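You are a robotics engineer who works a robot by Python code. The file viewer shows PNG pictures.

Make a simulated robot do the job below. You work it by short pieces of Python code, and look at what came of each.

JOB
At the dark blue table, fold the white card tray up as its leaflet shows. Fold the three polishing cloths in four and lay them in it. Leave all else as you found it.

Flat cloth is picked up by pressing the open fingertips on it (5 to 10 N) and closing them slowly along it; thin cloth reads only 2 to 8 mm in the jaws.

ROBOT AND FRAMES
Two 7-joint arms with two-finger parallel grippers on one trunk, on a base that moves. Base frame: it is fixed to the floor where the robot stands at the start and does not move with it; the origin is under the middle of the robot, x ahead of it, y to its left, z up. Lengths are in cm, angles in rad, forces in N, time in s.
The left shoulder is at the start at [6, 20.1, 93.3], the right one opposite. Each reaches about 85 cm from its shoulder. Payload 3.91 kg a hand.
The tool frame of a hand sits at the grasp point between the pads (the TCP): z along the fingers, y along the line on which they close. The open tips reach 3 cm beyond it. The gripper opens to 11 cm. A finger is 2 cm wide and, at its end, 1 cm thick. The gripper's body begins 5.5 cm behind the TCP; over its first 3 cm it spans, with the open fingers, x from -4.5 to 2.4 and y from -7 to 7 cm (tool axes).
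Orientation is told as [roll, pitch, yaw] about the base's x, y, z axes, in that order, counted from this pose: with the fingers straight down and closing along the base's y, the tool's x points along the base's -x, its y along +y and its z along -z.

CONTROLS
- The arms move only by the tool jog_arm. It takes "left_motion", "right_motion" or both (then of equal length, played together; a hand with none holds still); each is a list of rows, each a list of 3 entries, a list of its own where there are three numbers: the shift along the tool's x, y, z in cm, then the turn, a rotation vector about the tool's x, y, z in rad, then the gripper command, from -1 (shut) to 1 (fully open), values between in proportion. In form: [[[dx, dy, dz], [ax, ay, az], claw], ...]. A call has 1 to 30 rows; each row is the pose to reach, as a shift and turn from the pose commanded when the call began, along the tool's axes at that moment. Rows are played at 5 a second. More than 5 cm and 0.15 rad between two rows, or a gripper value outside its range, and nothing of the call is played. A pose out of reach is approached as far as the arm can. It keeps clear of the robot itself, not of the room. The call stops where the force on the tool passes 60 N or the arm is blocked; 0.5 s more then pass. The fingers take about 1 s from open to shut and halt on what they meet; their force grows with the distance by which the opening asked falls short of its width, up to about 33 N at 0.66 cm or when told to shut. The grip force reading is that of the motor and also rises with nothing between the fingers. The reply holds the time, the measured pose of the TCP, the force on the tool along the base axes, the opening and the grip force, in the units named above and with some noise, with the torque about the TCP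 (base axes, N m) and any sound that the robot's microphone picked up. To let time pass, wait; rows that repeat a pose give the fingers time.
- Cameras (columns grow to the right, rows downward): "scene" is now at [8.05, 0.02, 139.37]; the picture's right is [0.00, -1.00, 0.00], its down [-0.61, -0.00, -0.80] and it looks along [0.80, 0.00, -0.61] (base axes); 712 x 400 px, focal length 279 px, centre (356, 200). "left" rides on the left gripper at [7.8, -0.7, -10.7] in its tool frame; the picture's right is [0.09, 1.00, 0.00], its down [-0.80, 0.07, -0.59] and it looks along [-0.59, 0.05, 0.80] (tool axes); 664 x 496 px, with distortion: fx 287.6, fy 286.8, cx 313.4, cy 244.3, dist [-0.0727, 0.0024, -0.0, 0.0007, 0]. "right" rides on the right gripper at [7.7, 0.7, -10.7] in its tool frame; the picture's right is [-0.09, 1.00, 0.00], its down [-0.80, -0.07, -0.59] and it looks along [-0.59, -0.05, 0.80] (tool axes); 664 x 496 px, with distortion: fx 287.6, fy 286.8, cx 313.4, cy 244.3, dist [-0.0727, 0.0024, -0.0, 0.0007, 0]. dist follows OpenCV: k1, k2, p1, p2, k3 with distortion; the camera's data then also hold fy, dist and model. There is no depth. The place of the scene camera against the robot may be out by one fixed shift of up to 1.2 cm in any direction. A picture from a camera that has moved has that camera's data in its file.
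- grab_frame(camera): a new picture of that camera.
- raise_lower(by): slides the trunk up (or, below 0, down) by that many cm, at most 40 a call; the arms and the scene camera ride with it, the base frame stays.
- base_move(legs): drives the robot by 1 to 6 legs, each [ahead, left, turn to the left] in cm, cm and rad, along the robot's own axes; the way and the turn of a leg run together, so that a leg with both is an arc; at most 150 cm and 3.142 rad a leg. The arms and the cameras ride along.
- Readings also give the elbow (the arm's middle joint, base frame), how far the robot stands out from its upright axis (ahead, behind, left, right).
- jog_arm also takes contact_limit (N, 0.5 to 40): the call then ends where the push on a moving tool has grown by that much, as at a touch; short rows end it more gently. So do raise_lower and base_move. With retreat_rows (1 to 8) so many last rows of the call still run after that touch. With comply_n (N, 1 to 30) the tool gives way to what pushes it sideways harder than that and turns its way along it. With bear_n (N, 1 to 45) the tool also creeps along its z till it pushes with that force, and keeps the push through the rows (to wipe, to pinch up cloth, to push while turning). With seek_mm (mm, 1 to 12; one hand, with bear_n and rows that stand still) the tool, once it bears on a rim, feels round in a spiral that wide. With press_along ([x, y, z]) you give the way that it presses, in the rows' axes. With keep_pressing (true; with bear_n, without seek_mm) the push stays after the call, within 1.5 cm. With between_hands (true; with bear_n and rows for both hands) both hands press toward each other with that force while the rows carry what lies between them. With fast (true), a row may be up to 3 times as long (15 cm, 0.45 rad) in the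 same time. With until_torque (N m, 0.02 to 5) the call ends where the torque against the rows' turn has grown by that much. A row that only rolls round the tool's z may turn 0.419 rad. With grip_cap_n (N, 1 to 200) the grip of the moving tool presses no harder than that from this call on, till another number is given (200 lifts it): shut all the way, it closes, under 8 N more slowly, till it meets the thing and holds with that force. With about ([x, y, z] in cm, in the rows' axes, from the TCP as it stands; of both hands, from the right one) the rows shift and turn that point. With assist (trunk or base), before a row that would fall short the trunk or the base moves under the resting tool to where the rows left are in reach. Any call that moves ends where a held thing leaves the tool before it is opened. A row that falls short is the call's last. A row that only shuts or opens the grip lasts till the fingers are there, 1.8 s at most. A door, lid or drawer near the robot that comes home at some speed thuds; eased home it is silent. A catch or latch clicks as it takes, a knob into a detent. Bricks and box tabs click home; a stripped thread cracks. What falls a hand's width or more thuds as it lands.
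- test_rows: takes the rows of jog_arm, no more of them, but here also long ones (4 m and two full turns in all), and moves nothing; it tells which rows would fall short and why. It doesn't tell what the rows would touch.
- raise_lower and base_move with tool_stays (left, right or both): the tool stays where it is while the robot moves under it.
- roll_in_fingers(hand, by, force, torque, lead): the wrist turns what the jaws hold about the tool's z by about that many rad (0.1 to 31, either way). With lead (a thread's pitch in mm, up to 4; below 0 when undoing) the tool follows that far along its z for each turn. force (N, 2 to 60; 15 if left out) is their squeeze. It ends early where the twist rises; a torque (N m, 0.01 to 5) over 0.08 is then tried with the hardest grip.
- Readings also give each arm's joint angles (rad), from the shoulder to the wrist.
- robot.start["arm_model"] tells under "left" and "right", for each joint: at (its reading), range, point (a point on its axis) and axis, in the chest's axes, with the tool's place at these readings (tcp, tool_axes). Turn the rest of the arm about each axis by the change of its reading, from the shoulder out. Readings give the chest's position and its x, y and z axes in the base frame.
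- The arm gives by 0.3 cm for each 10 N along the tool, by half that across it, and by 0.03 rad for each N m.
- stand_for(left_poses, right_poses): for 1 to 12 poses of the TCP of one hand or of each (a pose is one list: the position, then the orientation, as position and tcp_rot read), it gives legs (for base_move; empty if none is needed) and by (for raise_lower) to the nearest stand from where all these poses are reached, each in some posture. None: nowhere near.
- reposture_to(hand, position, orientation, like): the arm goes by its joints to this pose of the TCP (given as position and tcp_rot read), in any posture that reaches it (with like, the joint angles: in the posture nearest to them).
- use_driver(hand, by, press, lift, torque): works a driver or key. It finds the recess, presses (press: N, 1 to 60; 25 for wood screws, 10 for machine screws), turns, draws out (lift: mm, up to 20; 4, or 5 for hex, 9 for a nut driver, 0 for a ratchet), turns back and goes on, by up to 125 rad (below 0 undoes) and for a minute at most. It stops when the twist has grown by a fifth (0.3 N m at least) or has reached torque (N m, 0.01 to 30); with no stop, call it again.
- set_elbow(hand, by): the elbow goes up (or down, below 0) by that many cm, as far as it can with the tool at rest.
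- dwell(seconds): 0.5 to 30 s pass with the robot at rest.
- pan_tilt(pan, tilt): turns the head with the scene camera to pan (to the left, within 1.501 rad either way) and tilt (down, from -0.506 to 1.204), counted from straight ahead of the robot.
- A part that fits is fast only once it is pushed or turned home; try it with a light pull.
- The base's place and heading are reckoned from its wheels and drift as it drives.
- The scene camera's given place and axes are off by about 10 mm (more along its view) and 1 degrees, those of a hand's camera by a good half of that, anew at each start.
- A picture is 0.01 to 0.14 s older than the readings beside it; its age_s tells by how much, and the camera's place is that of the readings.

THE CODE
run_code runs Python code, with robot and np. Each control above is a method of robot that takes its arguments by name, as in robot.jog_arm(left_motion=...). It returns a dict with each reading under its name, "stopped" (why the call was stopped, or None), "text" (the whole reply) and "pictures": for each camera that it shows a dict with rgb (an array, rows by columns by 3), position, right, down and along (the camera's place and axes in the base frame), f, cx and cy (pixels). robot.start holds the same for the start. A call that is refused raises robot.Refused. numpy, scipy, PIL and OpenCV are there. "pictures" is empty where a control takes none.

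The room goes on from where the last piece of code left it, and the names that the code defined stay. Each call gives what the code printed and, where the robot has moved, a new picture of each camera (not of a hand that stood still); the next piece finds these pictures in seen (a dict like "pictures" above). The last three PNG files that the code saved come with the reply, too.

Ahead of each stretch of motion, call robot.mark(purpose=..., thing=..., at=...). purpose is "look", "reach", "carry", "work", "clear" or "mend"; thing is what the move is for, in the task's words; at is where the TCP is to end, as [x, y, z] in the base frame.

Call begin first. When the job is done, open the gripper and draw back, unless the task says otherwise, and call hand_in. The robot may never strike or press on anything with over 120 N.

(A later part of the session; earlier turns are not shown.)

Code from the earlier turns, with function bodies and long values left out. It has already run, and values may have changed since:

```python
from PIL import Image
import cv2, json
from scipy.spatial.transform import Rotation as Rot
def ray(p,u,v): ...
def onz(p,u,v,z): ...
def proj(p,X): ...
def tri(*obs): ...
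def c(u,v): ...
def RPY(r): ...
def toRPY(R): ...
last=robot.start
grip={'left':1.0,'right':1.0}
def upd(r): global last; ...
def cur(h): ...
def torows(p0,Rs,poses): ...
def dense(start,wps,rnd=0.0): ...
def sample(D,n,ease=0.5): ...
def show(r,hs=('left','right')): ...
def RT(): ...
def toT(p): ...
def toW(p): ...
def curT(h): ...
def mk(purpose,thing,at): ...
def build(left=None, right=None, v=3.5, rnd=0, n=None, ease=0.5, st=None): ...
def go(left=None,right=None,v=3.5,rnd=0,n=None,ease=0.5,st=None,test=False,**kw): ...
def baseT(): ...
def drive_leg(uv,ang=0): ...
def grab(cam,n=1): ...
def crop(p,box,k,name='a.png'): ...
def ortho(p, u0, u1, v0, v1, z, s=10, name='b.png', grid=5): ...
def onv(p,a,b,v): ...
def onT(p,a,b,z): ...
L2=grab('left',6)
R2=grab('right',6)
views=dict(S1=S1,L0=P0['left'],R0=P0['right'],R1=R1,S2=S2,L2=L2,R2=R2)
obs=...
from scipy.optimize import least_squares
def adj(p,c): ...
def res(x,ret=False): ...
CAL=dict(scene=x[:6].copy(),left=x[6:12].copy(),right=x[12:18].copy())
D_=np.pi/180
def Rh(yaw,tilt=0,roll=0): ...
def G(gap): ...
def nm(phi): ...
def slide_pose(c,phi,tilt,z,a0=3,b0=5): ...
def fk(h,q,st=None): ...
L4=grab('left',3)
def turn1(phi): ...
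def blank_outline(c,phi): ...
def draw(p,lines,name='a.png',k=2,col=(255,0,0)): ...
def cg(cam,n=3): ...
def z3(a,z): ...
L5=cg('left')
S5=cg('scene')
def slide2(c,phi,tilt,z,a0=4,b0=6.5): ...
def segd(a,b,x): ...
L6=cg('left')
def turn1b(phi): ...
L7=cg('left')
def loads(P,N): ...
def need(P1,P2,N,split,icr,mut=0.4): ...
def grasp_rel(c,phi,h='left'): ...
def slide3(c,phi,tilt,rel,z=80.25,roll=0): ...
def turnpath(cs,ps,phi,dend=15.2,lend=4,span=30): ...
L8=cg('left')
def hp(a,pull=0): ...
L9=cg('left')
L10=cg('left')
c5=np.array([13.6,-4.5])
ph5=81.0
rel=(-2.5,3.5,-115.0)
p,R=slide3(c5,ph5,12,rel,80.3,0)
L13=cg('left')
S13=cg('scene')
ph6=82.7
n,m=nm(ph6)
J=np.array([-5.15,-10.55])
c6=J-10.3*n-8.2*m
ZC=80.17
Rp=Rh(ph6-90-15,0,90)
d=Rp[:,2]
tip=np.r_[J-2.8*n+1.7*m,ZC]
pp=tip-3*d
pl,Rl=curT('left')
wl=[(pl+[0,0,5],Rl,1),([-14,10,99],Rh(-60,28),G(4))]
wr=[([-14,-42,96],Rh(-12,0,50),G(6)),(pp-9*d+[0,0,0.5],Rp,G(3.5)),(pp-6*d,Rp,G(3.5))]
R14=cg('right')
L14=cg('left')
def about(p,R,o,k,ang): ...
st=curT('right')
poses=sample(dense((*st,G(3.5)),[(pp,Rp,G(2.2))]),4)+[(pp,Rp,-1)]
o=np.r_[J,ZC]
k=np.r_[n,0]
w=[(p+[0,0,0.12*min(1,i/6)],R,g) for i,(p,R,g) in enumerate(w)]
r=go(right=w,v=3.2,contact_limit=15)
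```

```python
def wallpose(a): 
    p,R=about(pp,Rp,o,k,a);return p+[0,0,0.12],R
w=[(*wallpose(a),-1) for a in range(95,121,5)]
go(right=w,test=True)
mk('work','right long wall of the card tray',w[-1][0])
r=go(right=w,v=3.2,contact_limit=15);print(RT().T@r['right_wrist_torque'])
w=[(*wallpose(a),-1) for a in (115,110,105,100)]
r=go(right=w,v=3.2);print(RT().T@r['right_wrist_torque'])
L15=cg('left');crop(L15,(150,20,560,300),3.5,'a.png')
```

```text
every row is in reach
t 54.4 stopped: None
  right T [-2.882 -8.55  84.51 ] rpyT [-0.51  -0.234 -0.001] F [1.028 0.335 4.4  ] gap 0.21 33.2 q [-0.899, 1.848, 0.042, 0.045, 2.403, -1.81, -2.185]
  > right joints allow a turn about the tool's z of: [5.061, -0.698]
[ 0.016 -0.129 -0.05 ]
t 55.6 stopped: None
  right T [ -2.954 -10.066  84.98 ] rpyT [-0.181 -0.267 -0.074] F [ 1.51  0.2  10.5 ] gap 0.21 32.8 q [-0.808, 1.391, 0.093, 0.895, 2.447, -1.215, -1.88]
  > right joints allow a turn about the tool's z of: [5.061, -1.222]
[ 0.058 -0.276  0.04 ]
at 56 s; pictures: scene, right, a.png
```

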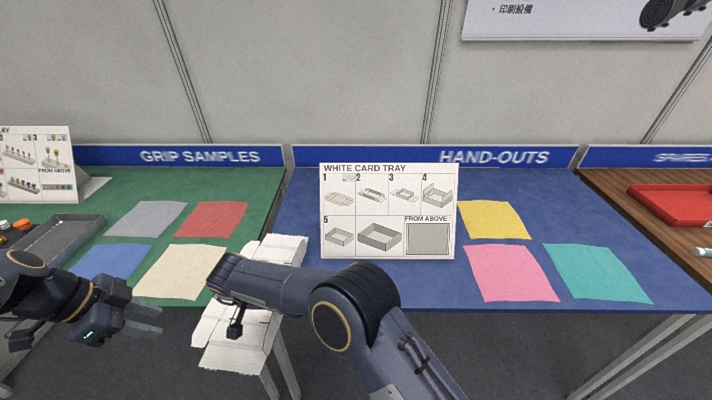

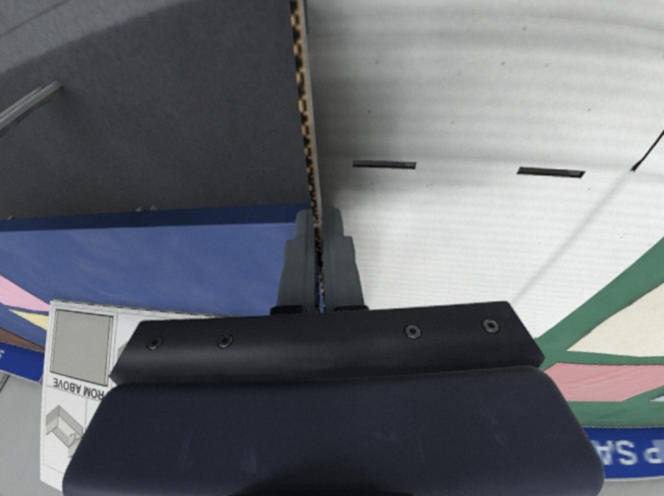

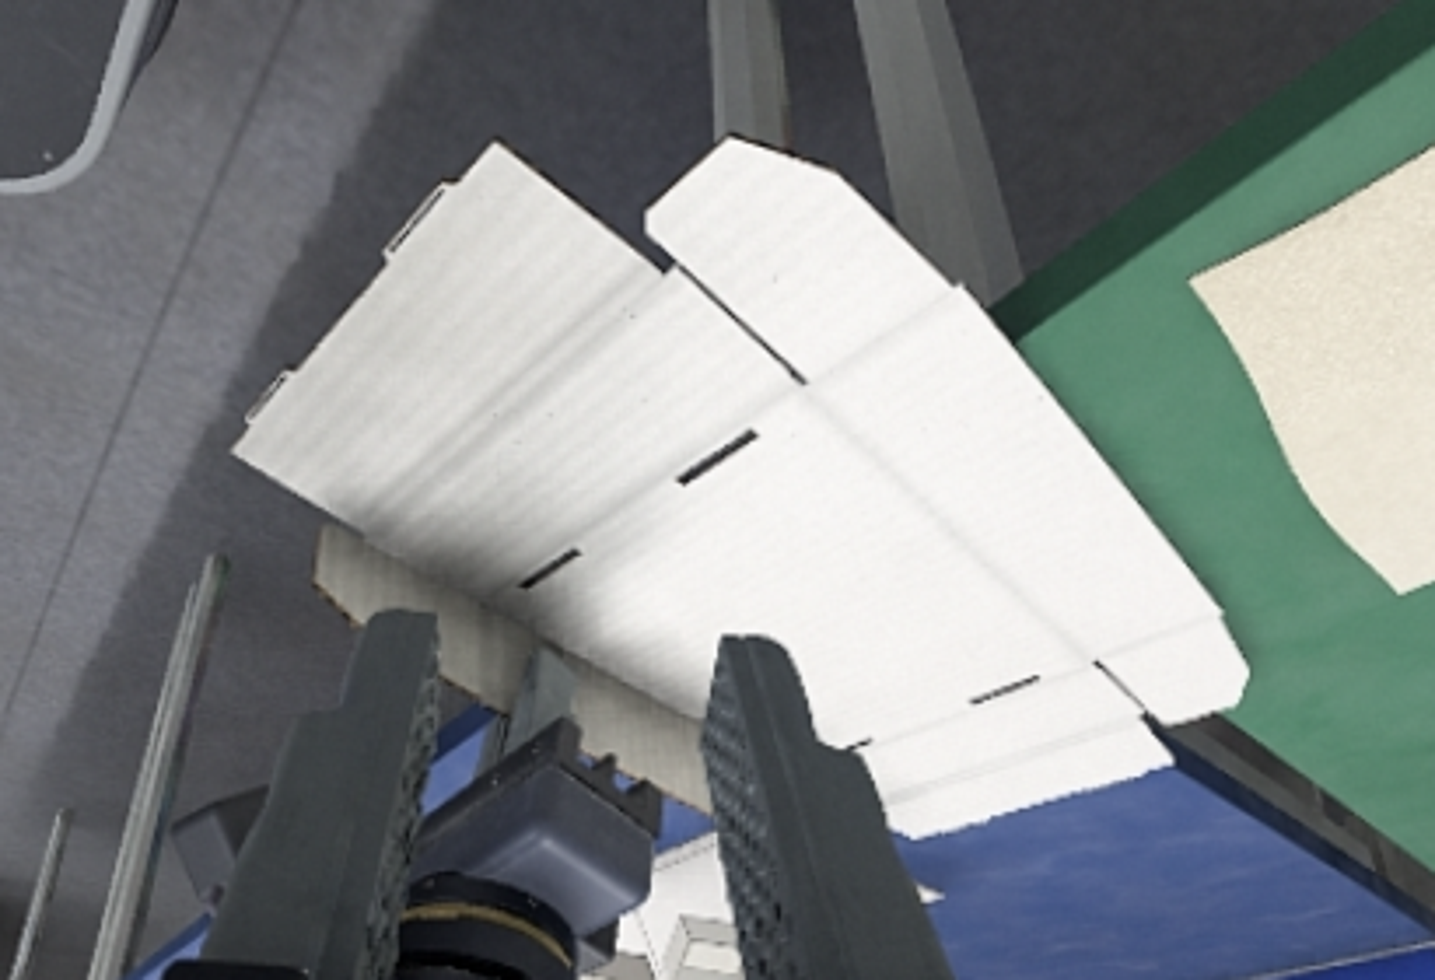

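```python
def bframe(c,phi,z=0):
    n,m=nm(phi);return np.r_[c,z],np.array([[n[0],m[0],0],[n[1],m[1],0],[0,0,1.]])
def move_with(p,R,cA,phA,cB,phB,dz=0):
    oA,A=bframe(cA,phA);oB,B=bframe(cB,phB);Q=B@A.T
    return oB+Q@(p-oA)+[0,0,dz],Q@R
c7=np.array([3.8,-13.0]);ph7=126
p9,R9=wallpose(92)
w=[(*move_with(p9,R9,c6,ph6,c6+(c7-c6)*t,ph6+(ph7-ph6)*t,dz),-1) for t,dz in((0.05,0.6),(0.25,0.8),(0.5,0.8),(0.75,0.8),(0.95,0.6),(1,0.2))]
go(right=w,rnd=1,test=True)
mk('carry','white card tray blank',w[-1][0])
r=go(right=w,rnd=0.5,v=2.5)
S16=cg('scene');ortho(S16,-25,30,-40,22,80.2,16,'b.png');
L16=cg('left');draw(L16,[z3(blank_outline(c7,ph7),ZC)],'a.png');
```

```text
every row is in reach
t 58.4 stopped: None
  right T [  1.63  -24.258  85.1  ] rpyT [-0.016 -0.255  0.629] F [-1.56   4.071 14.2  ] gap 0.21 32.9 q [-0.302, 1.051, 0.298, 1.433, 2.295, -0.754, -2.709]
  > right joints allow a turn about the tool's z of: [5.934, -0.349]
at 58 s; pictures: scene, right, b.png, a.png
```

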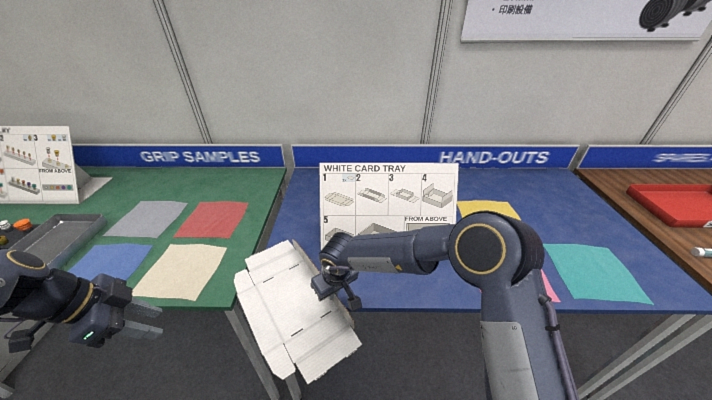

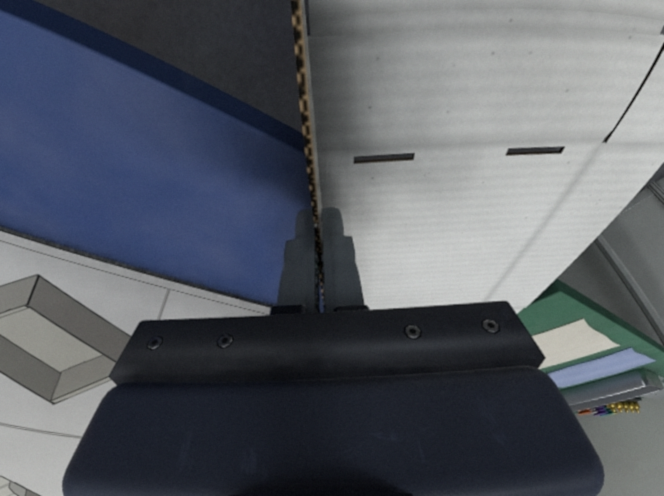

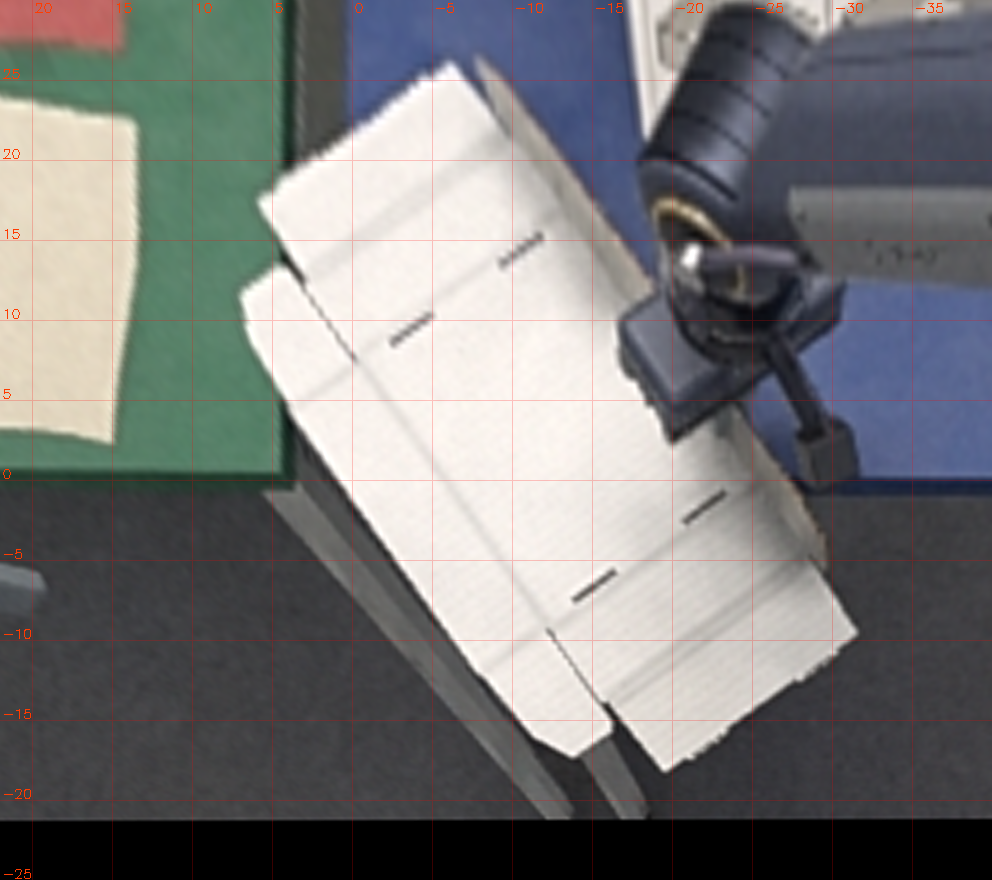

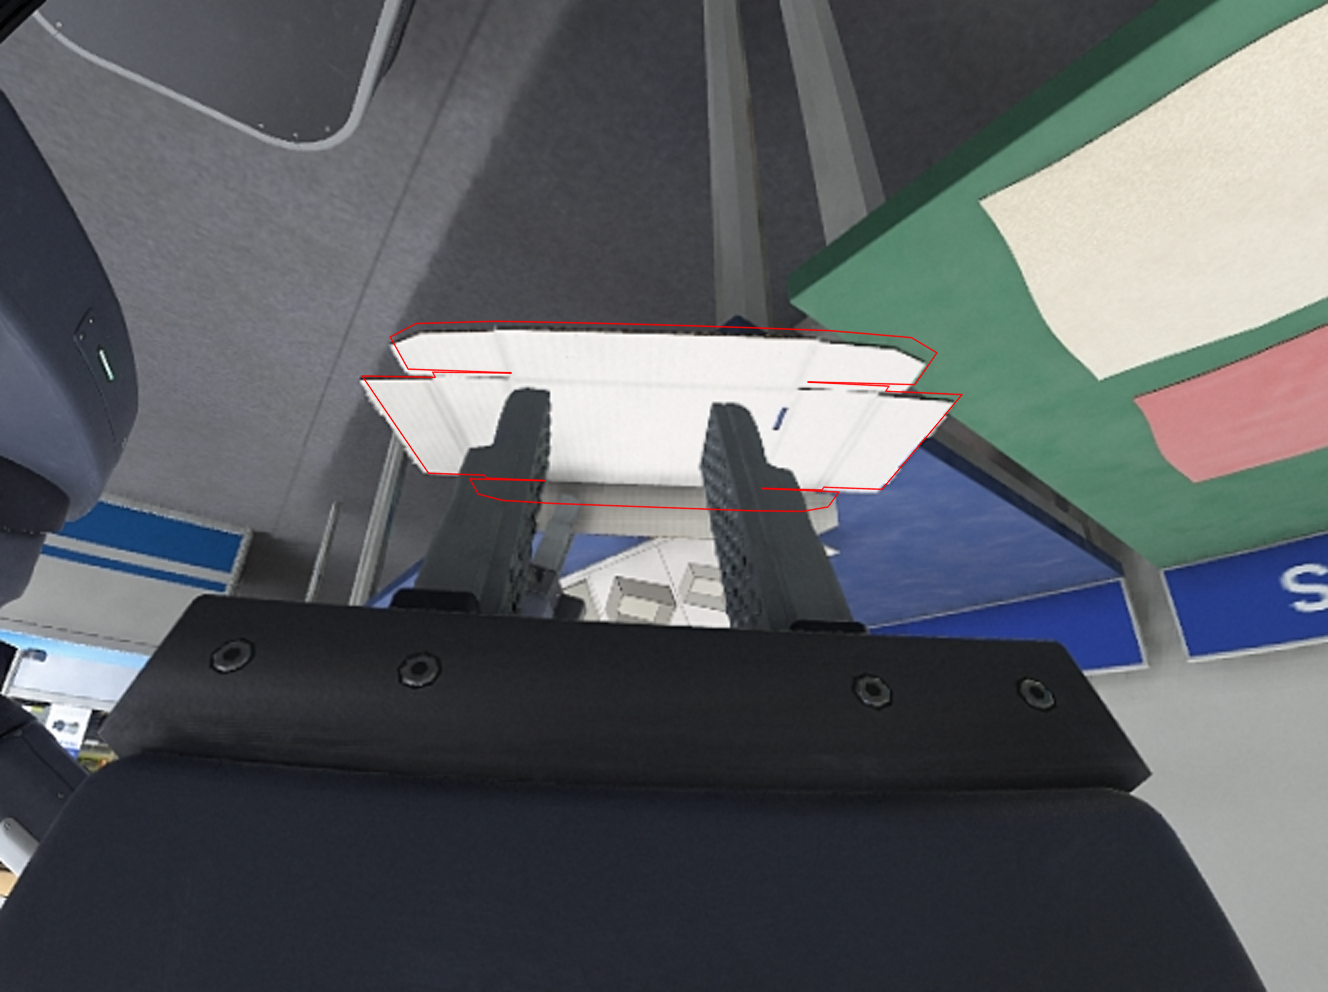

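```python
def cmdT(h):
    p,R=curT(h);F=RT().T@np.array(last[h+'_wrist_force'])
    if np.linalg.norm(F)>3:
        f=R.T@F;p=p-R@(f*[0.015,0.015,0.03])
    return p,R
def go2(left=None,right=None,**kw):
    st={h:cmdT(h) for h,w in(('left',left),('right',right)) if w is not None}
    return go(left,right,st=st,**kw)
pc,Rc=curT('right')
mk('clear','right long wall of the card tray',pc+[0,0,0.2])
r=go2(right=[(pc+[0,0,0.15],Rc,G(5))],n=4)
R17=cg('right');crop(R17,(150,0,664,330),2.6,'a.png')
L17=cg('left');crop(L17,(150,130,520,320),4,'b.png')
```

```text
t 59.4 stopped: None
  right T [  1.643 -24.469  84.97 ] rpyT [-0.019 -0.251  0.635] F [ 0.605 -0.065  0.1  ] gap 5.0 0.0 q [-0.302, 1.049, 0.298, 1.436, 2.292, -0.757, -2.71]
  > right joints allow a turn about the tool's z of: [5.934, -0.349]
at 59 s; pictures: scene, right, a.png, b.png
```

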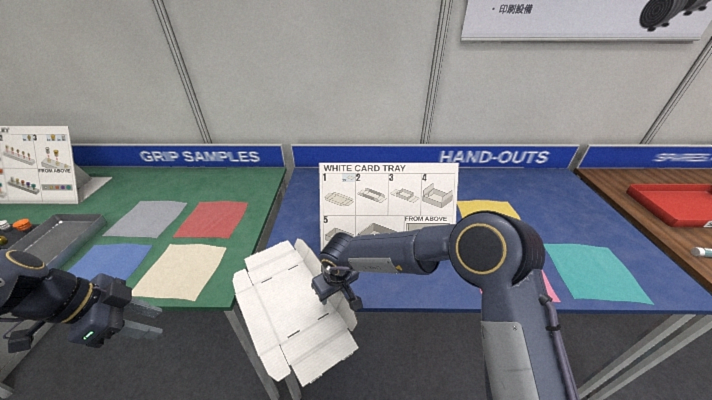

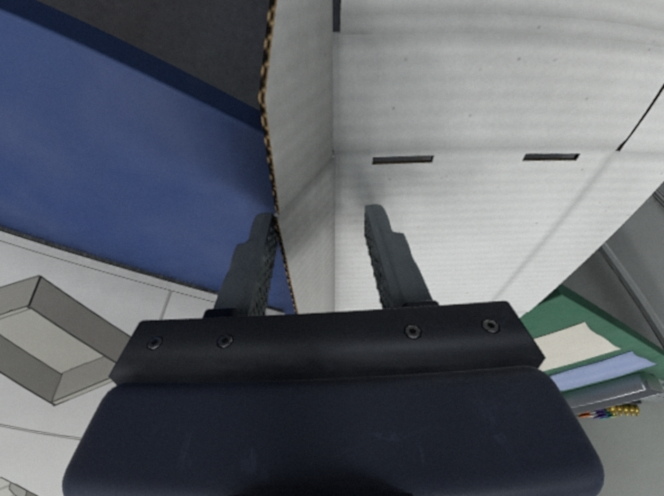

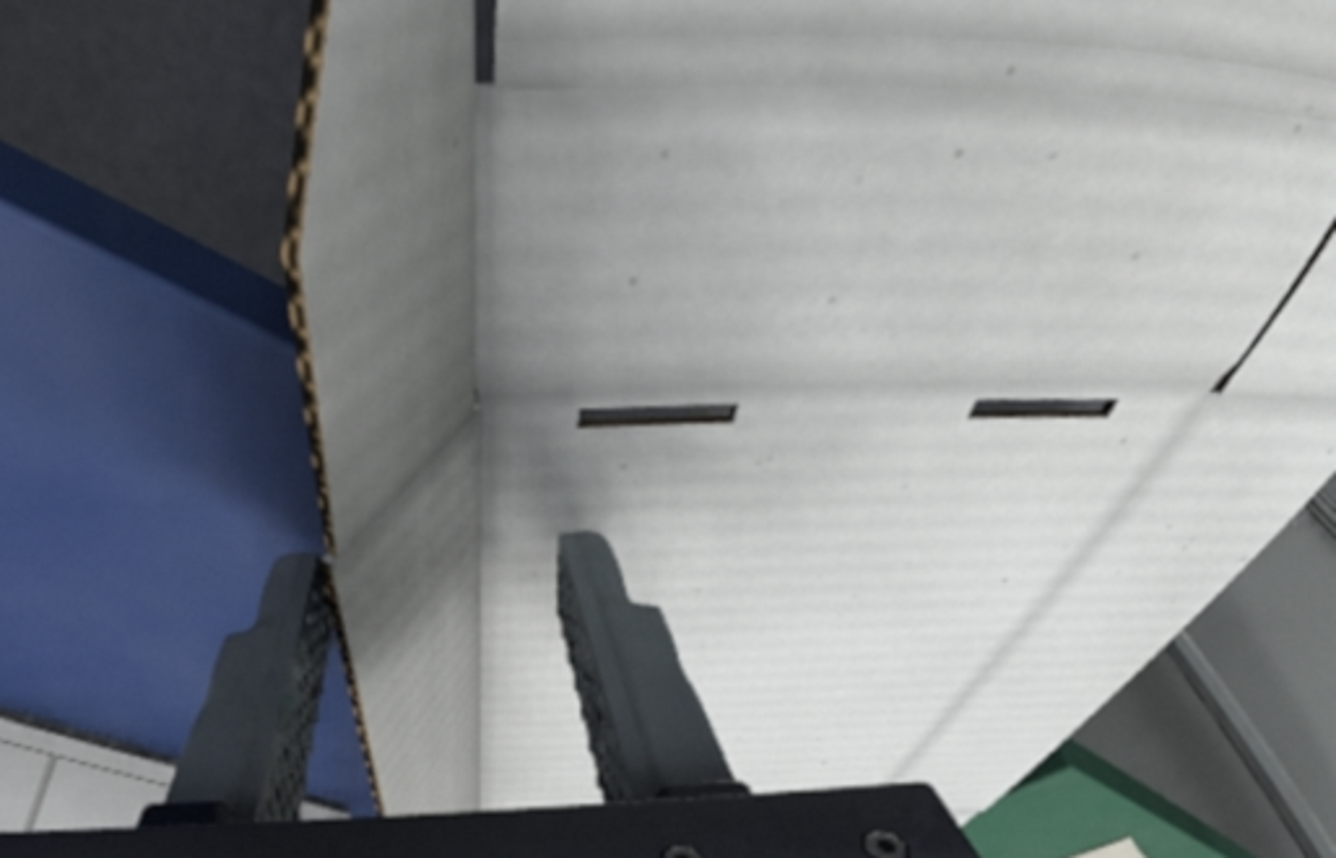

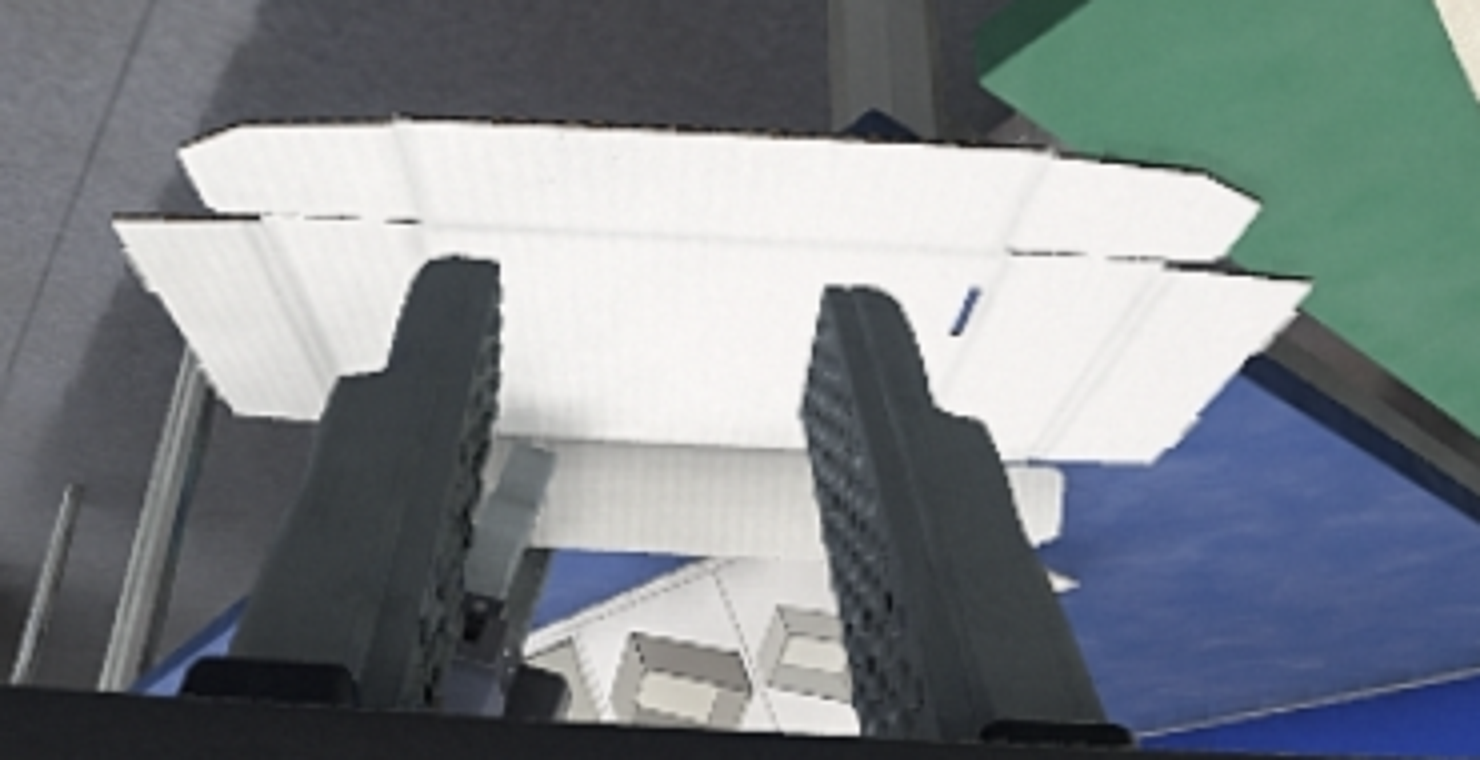

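```python
def cp(box,k,x,y): return (box[0]+x/k-0.5,box[1]+y/k-0.5)
bx=(150,0)
for nmx,pic in(('cal',R17),('raw',grab('right'))):
    Jr=onT(pic,*cp(bx,2.6,478,400),80.25);J2=onT(pic,*cp(bx,2.6,481,810),80.25);Jo=onT(pic,*cp(bx,2.6,1217,390),80.25)
    nn=(Jr-J2)/np.linalg.norm(Jr-J2);mm=np.cross([0,0,1],nn)
    print(nmx,Jr,Jo,np.linalg.norm(Jr-Jo),np.degrees(np.arctan2(-nn[0],nn[1])),np.degrees(np.arctan2(*(-(Jr-Jo)[1::-1]))))
    for px in((328,560),(380,810)):
        o_,d_=ray(pic,*cp(bx,2.6,*px));o_=toT(o_)-Jr;d_=d_@RT()
        O=np.array([o_@mm,o_[2]]);Dd=np.array([d_@mm,d_[2]]);Dd/=np.linalg.norm(Dd)
        b_=O@Dd;t=-b_-np.sqrt(b_*b_-(O@O-5.25**2));X=O+t*Dd;print('  wall angle',np.degrees(np.arctan2(X[1],X[0])))
print([onT(L17,*cp((150,130),4,*q),80.25) for q in((418,221),(1011,251),(397,119),(1053,151))])
```

```text
cal [ -0.823 -24.988  80.25 ] [ -9.959 -11.368  80.25 ] 16.399879091252487 124.28303145927696 123.85021415128536
  wall angle 57.986155018437515
  wall angle 55.689322503891255
raw [ -0.284 -24.363  80.25 ] [ -9.194 -11.136  80.25 ] 15.94763765853902 124.66991238620805 123.96704699598108
  wall angle 59.68434027264749
  wall angle 57.531663591074114
[array([ -9.67 , -12.092,  80.25 ]), array([ 7.386, -0.549, 80.25 ]), array([-12.371,  -7.787,  80.25 ]), array([ 4.348,  3.602, 80.25 ])]
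at 59 s; pictures: none, as the robot has not moved
```

```python
def toolcam(h):
    p=grab(h);P,R=cur(h);q=dict(p)
    q['position']=R.T@(p['position']-P)
    for k_ in('right','down','along'): q[k_]=R.T@p[k_]
    return q
TC={h:toolcam(h) for h in('left','right')}
print({h:(TC[h]['position'],TC[h]['along']) for h in TC})
sets=[('left',L2,11),('left',L4,6.91),('left',L14,3.99),('right',R2,11),('right',R17,5.0),('right',R14,3.61)]
tiles=[]
for h,pic,g in sets:
    row=[]
    for s_ in(-1,1):
        q=proj(TC[h],[[1,s_*g/2,3],[-1,s_*g/2,3]]);cx,cy=np.round(q.mean(0)).astype(int)
        t=cv2.warpAffine(pic['rgb'],np.array([[1/6,0,cx-25],[0,1/6,cy-30]]),(300,360),flags=cv2.INTER_CUBIC|cv2.WARP_INVERSE_MAP)
        t=np.clip((t/255.)**0.7*255,0,255).astype(np.uint8).copy()
        for a in q: cv2.circle(t,(int((a[0]-cx+25)*6),int((a[1]-cy+30)*6)),2,(255,0,0),-1)
        cv2.putText(t,'%s %g o=%d,%d'%(h,g,cx-25,cy-30),(2,14),0,0.5,(255,255,0),1);row.append(t)
    tiles.append(np.hstack(row))
Image.fromarray(np.vstack([np.hstack(tiles[:3]),np.hstack(tiles[3:])])).save('a.png')
```

```text
{'left': (array([  7.639,  -0.701, -10.705]), array([-0.591,  0.054,  0.805])), 'right': (array([  7.741,   0.706, -10.682]), array([-0.593, -0.052,  0.804]))}
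at 59 s; pictures: a.png
```

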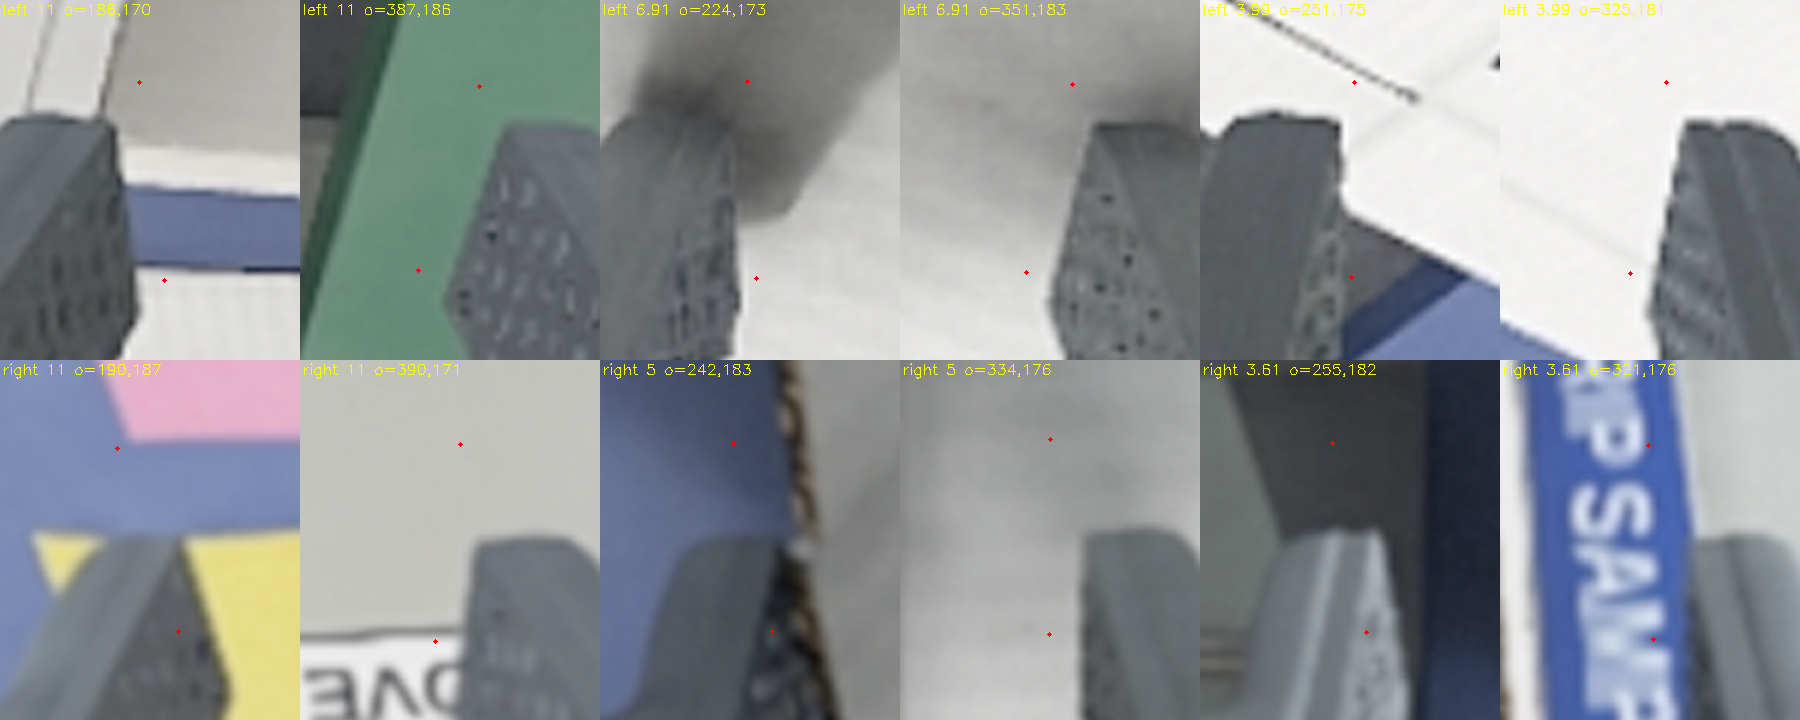

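```python
FT=[('left',11,-1,1,113,121,186,170),('left',11,-1,-1,141,311,186,170),('left',11,1,1,204,124,387,186),('left',11,1,-1,144,300,387,186),
('left',6.91,-1,1,131,120,224,173),('left',6.91,-1,-1,141,313,224,173),('left',6.91,1,1,194,124,351,183),('left',6.91,1,-1,146,304,351,183),
('left',3.99,-1,1,140,120,251,175),('left',3.99,1,1,186,122,325,181),('left',3.99,1,-1,147,310,325,181),
('right',11,-1,1,184,178,190,187),('right',11,-1,-1,234,340,190,187),('right',11,1,1,176,181,390,171),('right',5,1,1,183,175,334,176),('right',3.61,-1,1,179,170,255,182),('right',3.61,1,1,192,179,321,176)]
TC['left']['position']=np.array([7.72,-0.7,-10.7]);TC['right']['position']=np.array([7.72,0.7,-10.7])
CAL0={k_:v.copy() for k_,v in CAL.items()}
def unadj(p,c):
    B=np.stack([p['right'],p['down'],p['along']],1);A=B@Rot.from_rotvec(c[3:6]).as_matrix().T;q=dict(p)
    q['position']=np.array(p['position'])-A@c[:3];q['right'],q['down'],q['along']=A.T;return q
def opx(p,x,y,s,u1,v1,z=80.25): return tuple(proj(p,toW([u1-y/s,v1-x/s,z]))[0])
obs2={k_:dict(v) for k_,v in obs.items()}
del obs2['g_FR']['R1'],obs2['g_redFR']['S2'],obs2['b_FL']['R1'],obs2['b_FL']['R0']
views2=dict(views)
for nme,p_ in dict(L2a=L5,L2b=L6,L2c=L7,L2d=L8,L2e=L9,L2f=L10).items(): views2[nme]=unadj(p_,CAL0['left'])
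L4c=adj(L4,CAL0['left']);views2['L2g']=L4;views2['S2a']=unadj(S5,CAL0['scene'])
for i,(a,b) in enumerate([((493,523),(497,546)),((504,606),(509,627)),((997,536),(998,556)),((1015,594),(1015,612)),((1217,648),(1214,672))]):
    obs2['b_k%d'%i]=dict(L2a=opx(L5,*a,25,68,12),L2b=opx(L6,*b,25,68,12))
obs2['b_k1']['S2a']=opx(S5,564,680,22,75,18)
obs2['b_lfBL'].update(L2a=opx(L5,777,794,25,68,12),L2g=opx(L4c,606,796,25,68,5,80.3),L2c=opx(L7,782,802,25,68,12),L2d=opx(L8,848,573,24,60,16),L2e=opx(L9,776,514,22,60,16))
names2=list(obs2);X0=np.array([tri(*[(views2[k_],*uv) for k_,uv in obs2[n_].items()])[0] for n_ in names2])
def res2(x,ret=False):
    cal=dict(S=x[0:6],L=x[6:12],R=x[12:18]);od=x[18:21];hw,zt_=x[21:23];X=x[23:].reshape(-1,3);out=[];inf=[]
    V={k_:adj(p_,cal[k_[0]]) for k_,p_ in views2.items()}
    for n_,P in zip(names2,X):
        for k_,uv in obs2[n_].items():
            Q=P if k_[1]=='2' else Rot.from_euler('z',od[2]).apply(P)+[od[0],od[1],0]
            e=proj(V[k_],Q)[0]-uv;out+=list(e/(1.5 if len(k_)==3 else 0.8));inf.append((n_,k_,e))
        if n_[0]!='x': out.append((P[2]-80.07-(0 if n_[2:] in('FL','FR') else 0.2))/(0.05 if n_[2]=='k' else 0.12))
    for h,g,s_,sx,a,b,ox,oy in FT:
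        e=proj(adj(TC[h],cal[h[0].upper()]),[sx*hw,s_*g/2,zt_])[0]-[ox+a/6,oy+b/6];out+=list(e/0.7);inf.append((h,g,e))
    out+=[(hw-1)/0.05,(zt_-3)/0.1]
    out+=list(x[0:3]/0.7)+list(x[3:6]/0.012)+list(x[6:9]/0.4)+list(x[9:12]/0.008)+list(x[12:15]/0.4)+list(x[15:18]/0.008)+list(od/[0.5,0.5,0.006])
    return inf if ret else np.array(out)
sol=least_squares(res2,np.r_[np.zeros(21),1,3,X0.ravel()],loss='soft_l1')
x=sol.x;print('S',x[:6],'L',x[6:12],'R',x[12:18],'od',x[18:21],'fing',x[21:23])
for n_,k_,e in res2(x,True):
    if np.linalg.norm(e)>1.5: print(n_,k_,e)
for n_,P in zip(names2,x[23:].reshape(-1,3)):
    if n_[0]!='g': print(n_,toT(P))
```

```text
S [-0.221 -0.68   1.47  -0.005 -0.003  0.004] L [-0.04  -0.251  0.629  0.003  0.001  0.001] R [-0.307 -0.725 -0.724 -0.003 -0.004 -0.001] od [-0.299  0.031  0.004] fing [0.951 2.937]
b_lfFL L2 [1.574 0.093]
b_lfBL L2g [-1.125 -2.247]
b_lfBL L2c [1.084 1.164]
b_lfBL L2d [1.492 1.407]
b_lfBL L2e [1.551 0.986]
b_k0 L2a [ 0.314 -1.777]
b_k4 L2a [-0.187 -1.746]
right 3.61 [-1.827  0.195]
b_lfFL [ 17.005 -18.657  80.597]
b_lfFR [ 17.015 -60.658  80.274]
b_lfBL [ 36.182 -18.855  80.236]
x_lfTL [ 31.902 -18.561 106.532]
x_lfTR [ 31.902 -60.559 106.462]
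b_pinkBL [ 22.832 -65.361  80.26 ]
b_pinkBR [ 22.745 -85.797  80.283]
b_pinkFL [  2.184 -65.339  80.266]
b_pinkFR [  2.404 -85.824  80.2  ]
b_yelFR [ 25.97  -89.598  80.253]
b_yelFL [ 26.259 -69.02   80.263]
b_yelBR [ 46.671 -90.143  80.275]
b_tealBL [ 23.869 -92.273  80.288]
b_tealFR [   1.833 -110.405   80.253]
b_flapFL [43.138  0.993 80.278]
b_FL [ 0.392  0.299 80.016]
b_k0 [46.469 -7.902 80.301]
b_k1 [43.36  -8.336 80.297]
b_k2 [ 46.025 -27.254  80.277]
b_k3 [ 43.826 -27.947  80.272]
b_k4 [ 41.624 -35.508  80.288]
at 59 s; pictures: none, as the robot has not moved
```

```python
CAL=dict(scene=x[:6].copy(),left=x[6:12].copy(),right=x[12:18].copy())
def re(p,h): return adj(unadj(p,CAL0[h]),CAL[h])
ortho(re(L5,'left'),36,64,-41,6,80.27,34,'a.png',grid=2);
ortho(re(L7,'left'),30,58,-41,3,80.27,34,'b.png',grid=2);
R17=cg('right');L17=cg('left');S17=cg('scene')
print([onT(L17,*cp((150,130),4,*q),80.25) for q in((418,221),(1011,251),(397,119),(1053,151))])
print([onT(R17,*cp((150,0),2.6,*q),80.25) for q in((478,400),(481,810),(1217,390))])
ortho(S17,-25,30,-40,22,80.25,16,'c.png');
```

```text
[array([-10.013, -11.673,  80.25 ]), array([ 6.74 , -0.353, 80.25 ]), array([-12.655,  -7.451,  80.25 ]), array([ 3.777,  3.72 , 80.25 ])]
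[array([ -0.974, -25.219,  80.25 ]), array([ 14.224, -14.751,  80.25 ]), array([ -9.791, -12.138,  80.25 ])]
at 59 s; pictures: a.png, b.png, c.png
```

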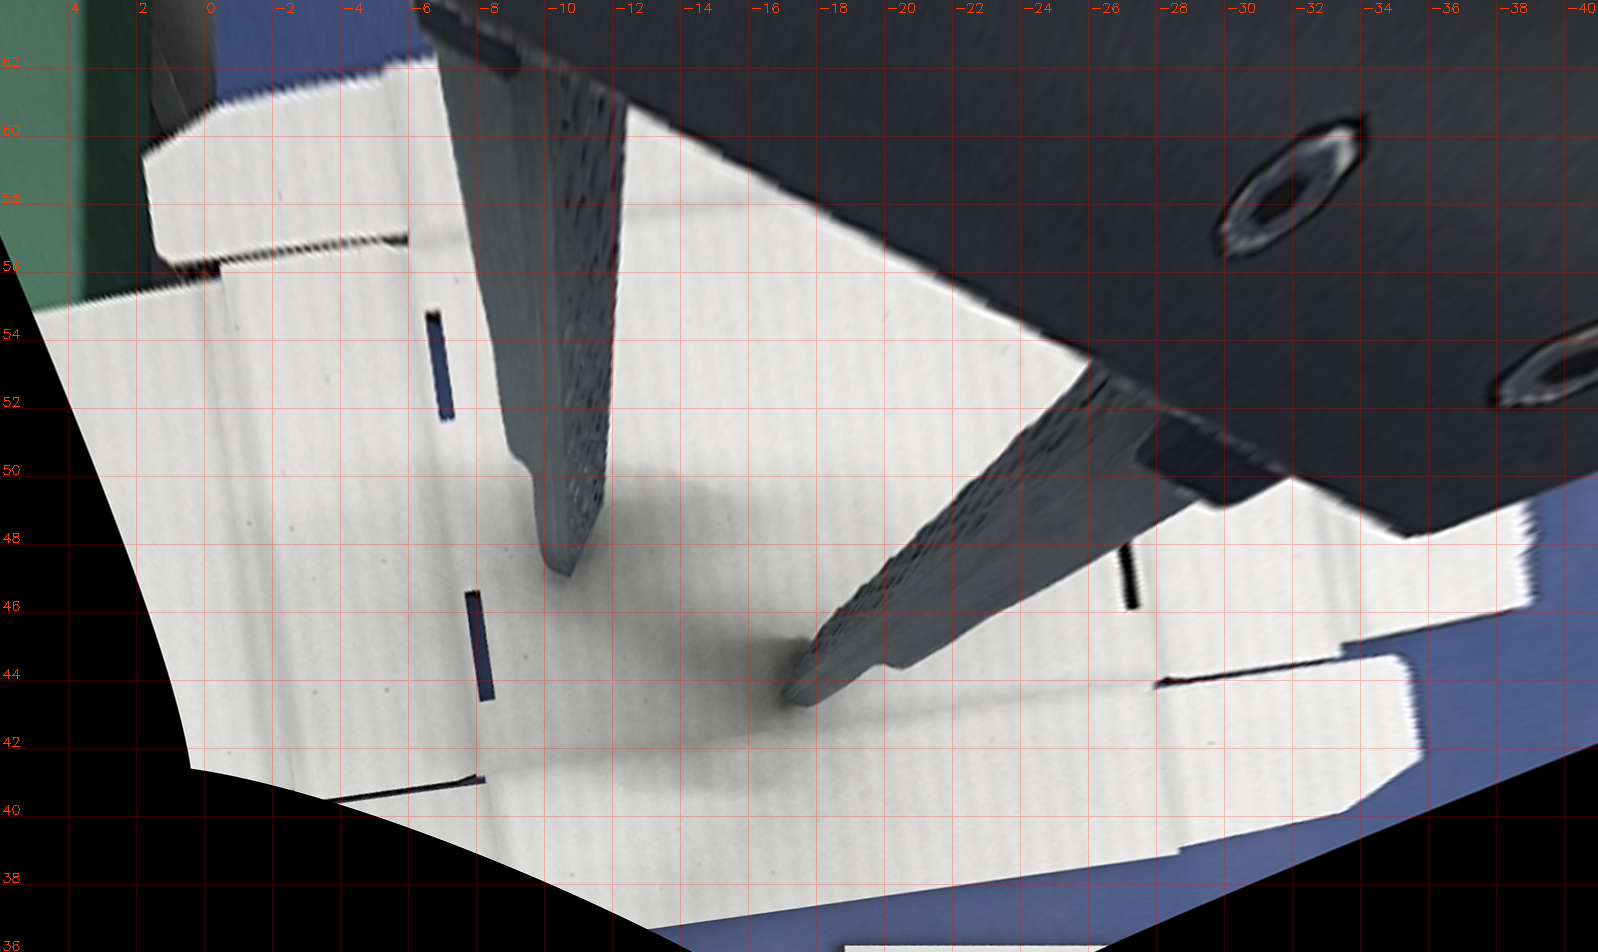

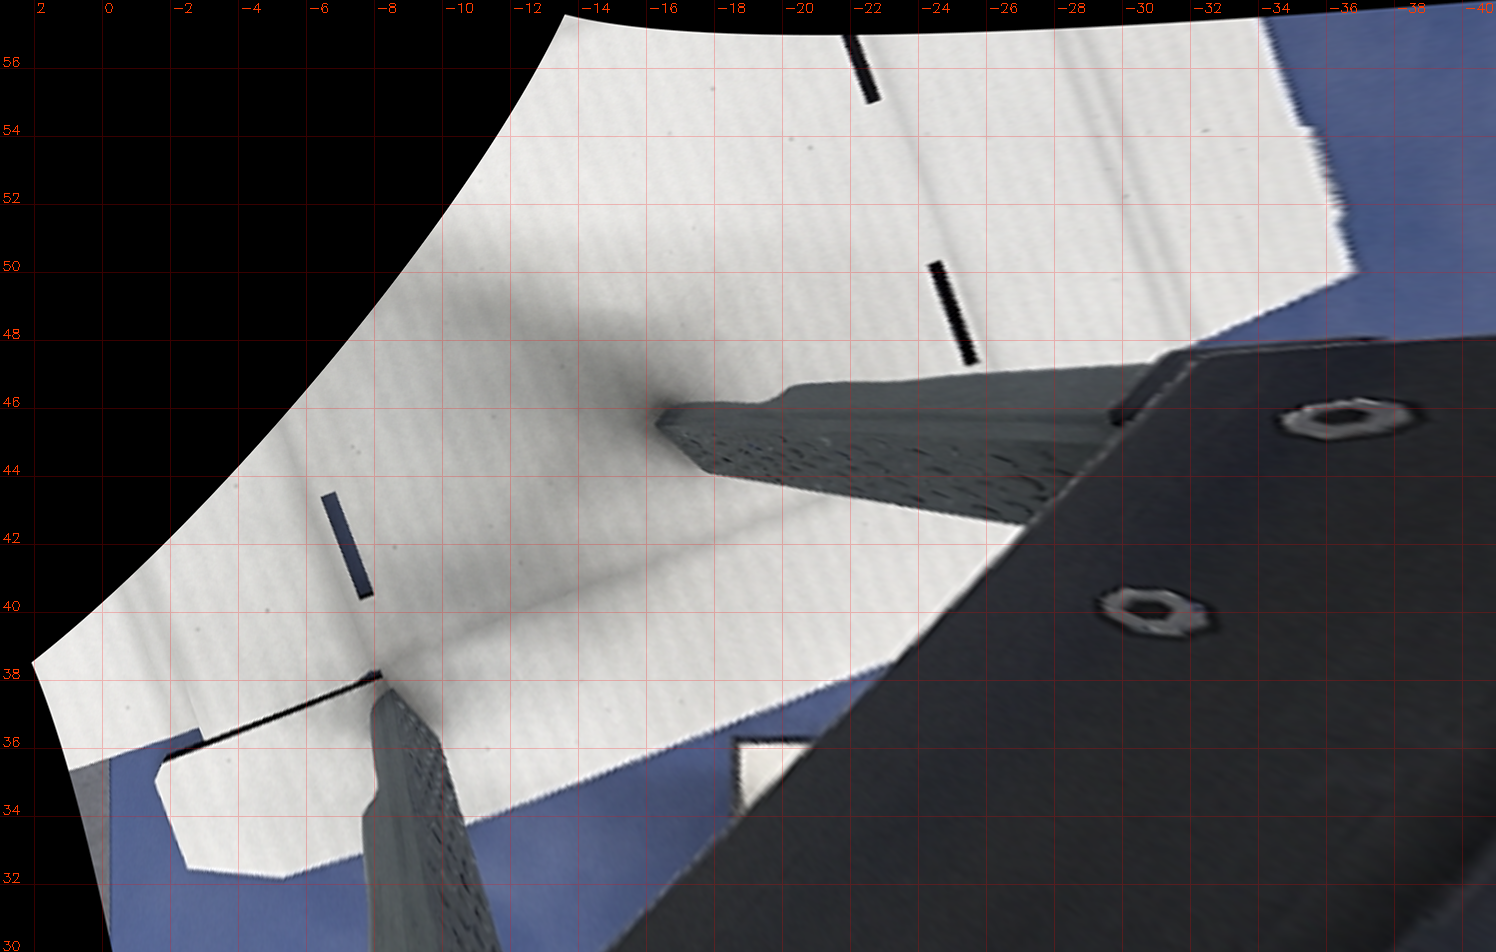

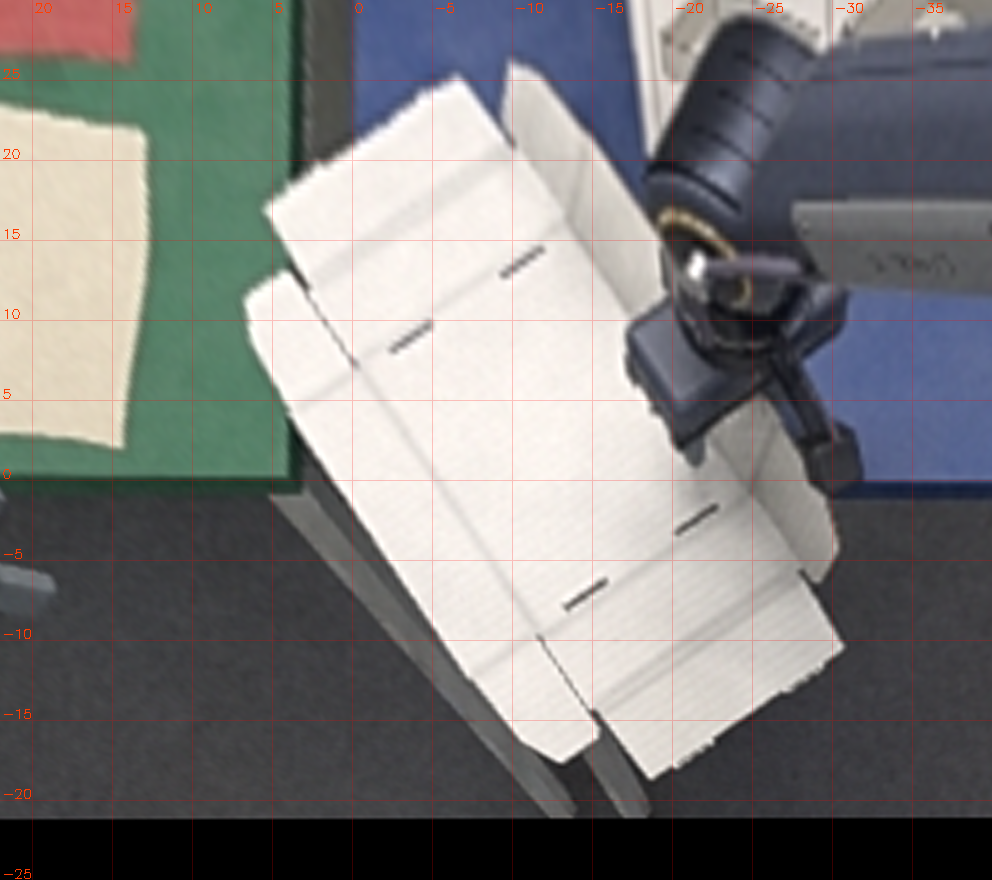

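```python
c8=np.array([2.9,-12.8]);ph8=124.2;n,m=nm(ph8);n3=np.r_[n,0];m3=np.r_[m,0];Z=np.array([0,0,1.])
def Rxz(x_,z_):
    z_=np.array(z_,float)/np.linalg.norm(z_);x_=np.array(x_,float);x_=x_-z_*(x_@z_);x_/=np.linalg.norm(x_);return np.stack([x_,np.cross(z_,x_),z_],1)
Rl2=Rxz(-n3,m3);tipl=np.r_[c8+0*n-(8+1.8)*m,ZC];pl2=tipl-3*m3
w=[(pl2-9*m3+[-1,0,2],Rl2,G(3.5)),(pl2-5.5*m3,Rl2,G(3.5))]
go(left=w,rnd=3,test=True)
mk('reach','second long wall of the card tray',w[-1][0])
r=go(left=w,rnd=3);print(toT(r['left_elbow']))
L18=cg('left');draw(L18,[z3(blank_outline(c8,ph8),80.25)],'a.png');
```

```text
left hand would fall short: row 18, 19 (row 18: joint 2, 7 at its end (1 is at the shoulder); short by 0.9 cm and 0.017 rad; another posture of the arm reaches the last pose; with assist the robot looks for a place from which the rows are in reach)
t 63.6 stopped: None
  left T [-9.189  4.047 81.47 ] rpyT [ 1.56  -0.014 -2.544] F [ 0.069 -0.123  0.2  ] gap 3.7 0.0 q [1.724, 2.061, 1.805, 1.585, -0.885, 1.288, -3.009]
  > left hand out of reach, approached as far as the arm can: row 18 (row 18: joint 2, 7 at its end (1 is at the shoulder); short by 0.9 cm and 0.017 rad)
  > left joints allow a turn about the tool's z of: [0.0, -6.283]
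[-50.39   11.409  78.3  ]
at 64 s; pictures: scene, left, a.png
```

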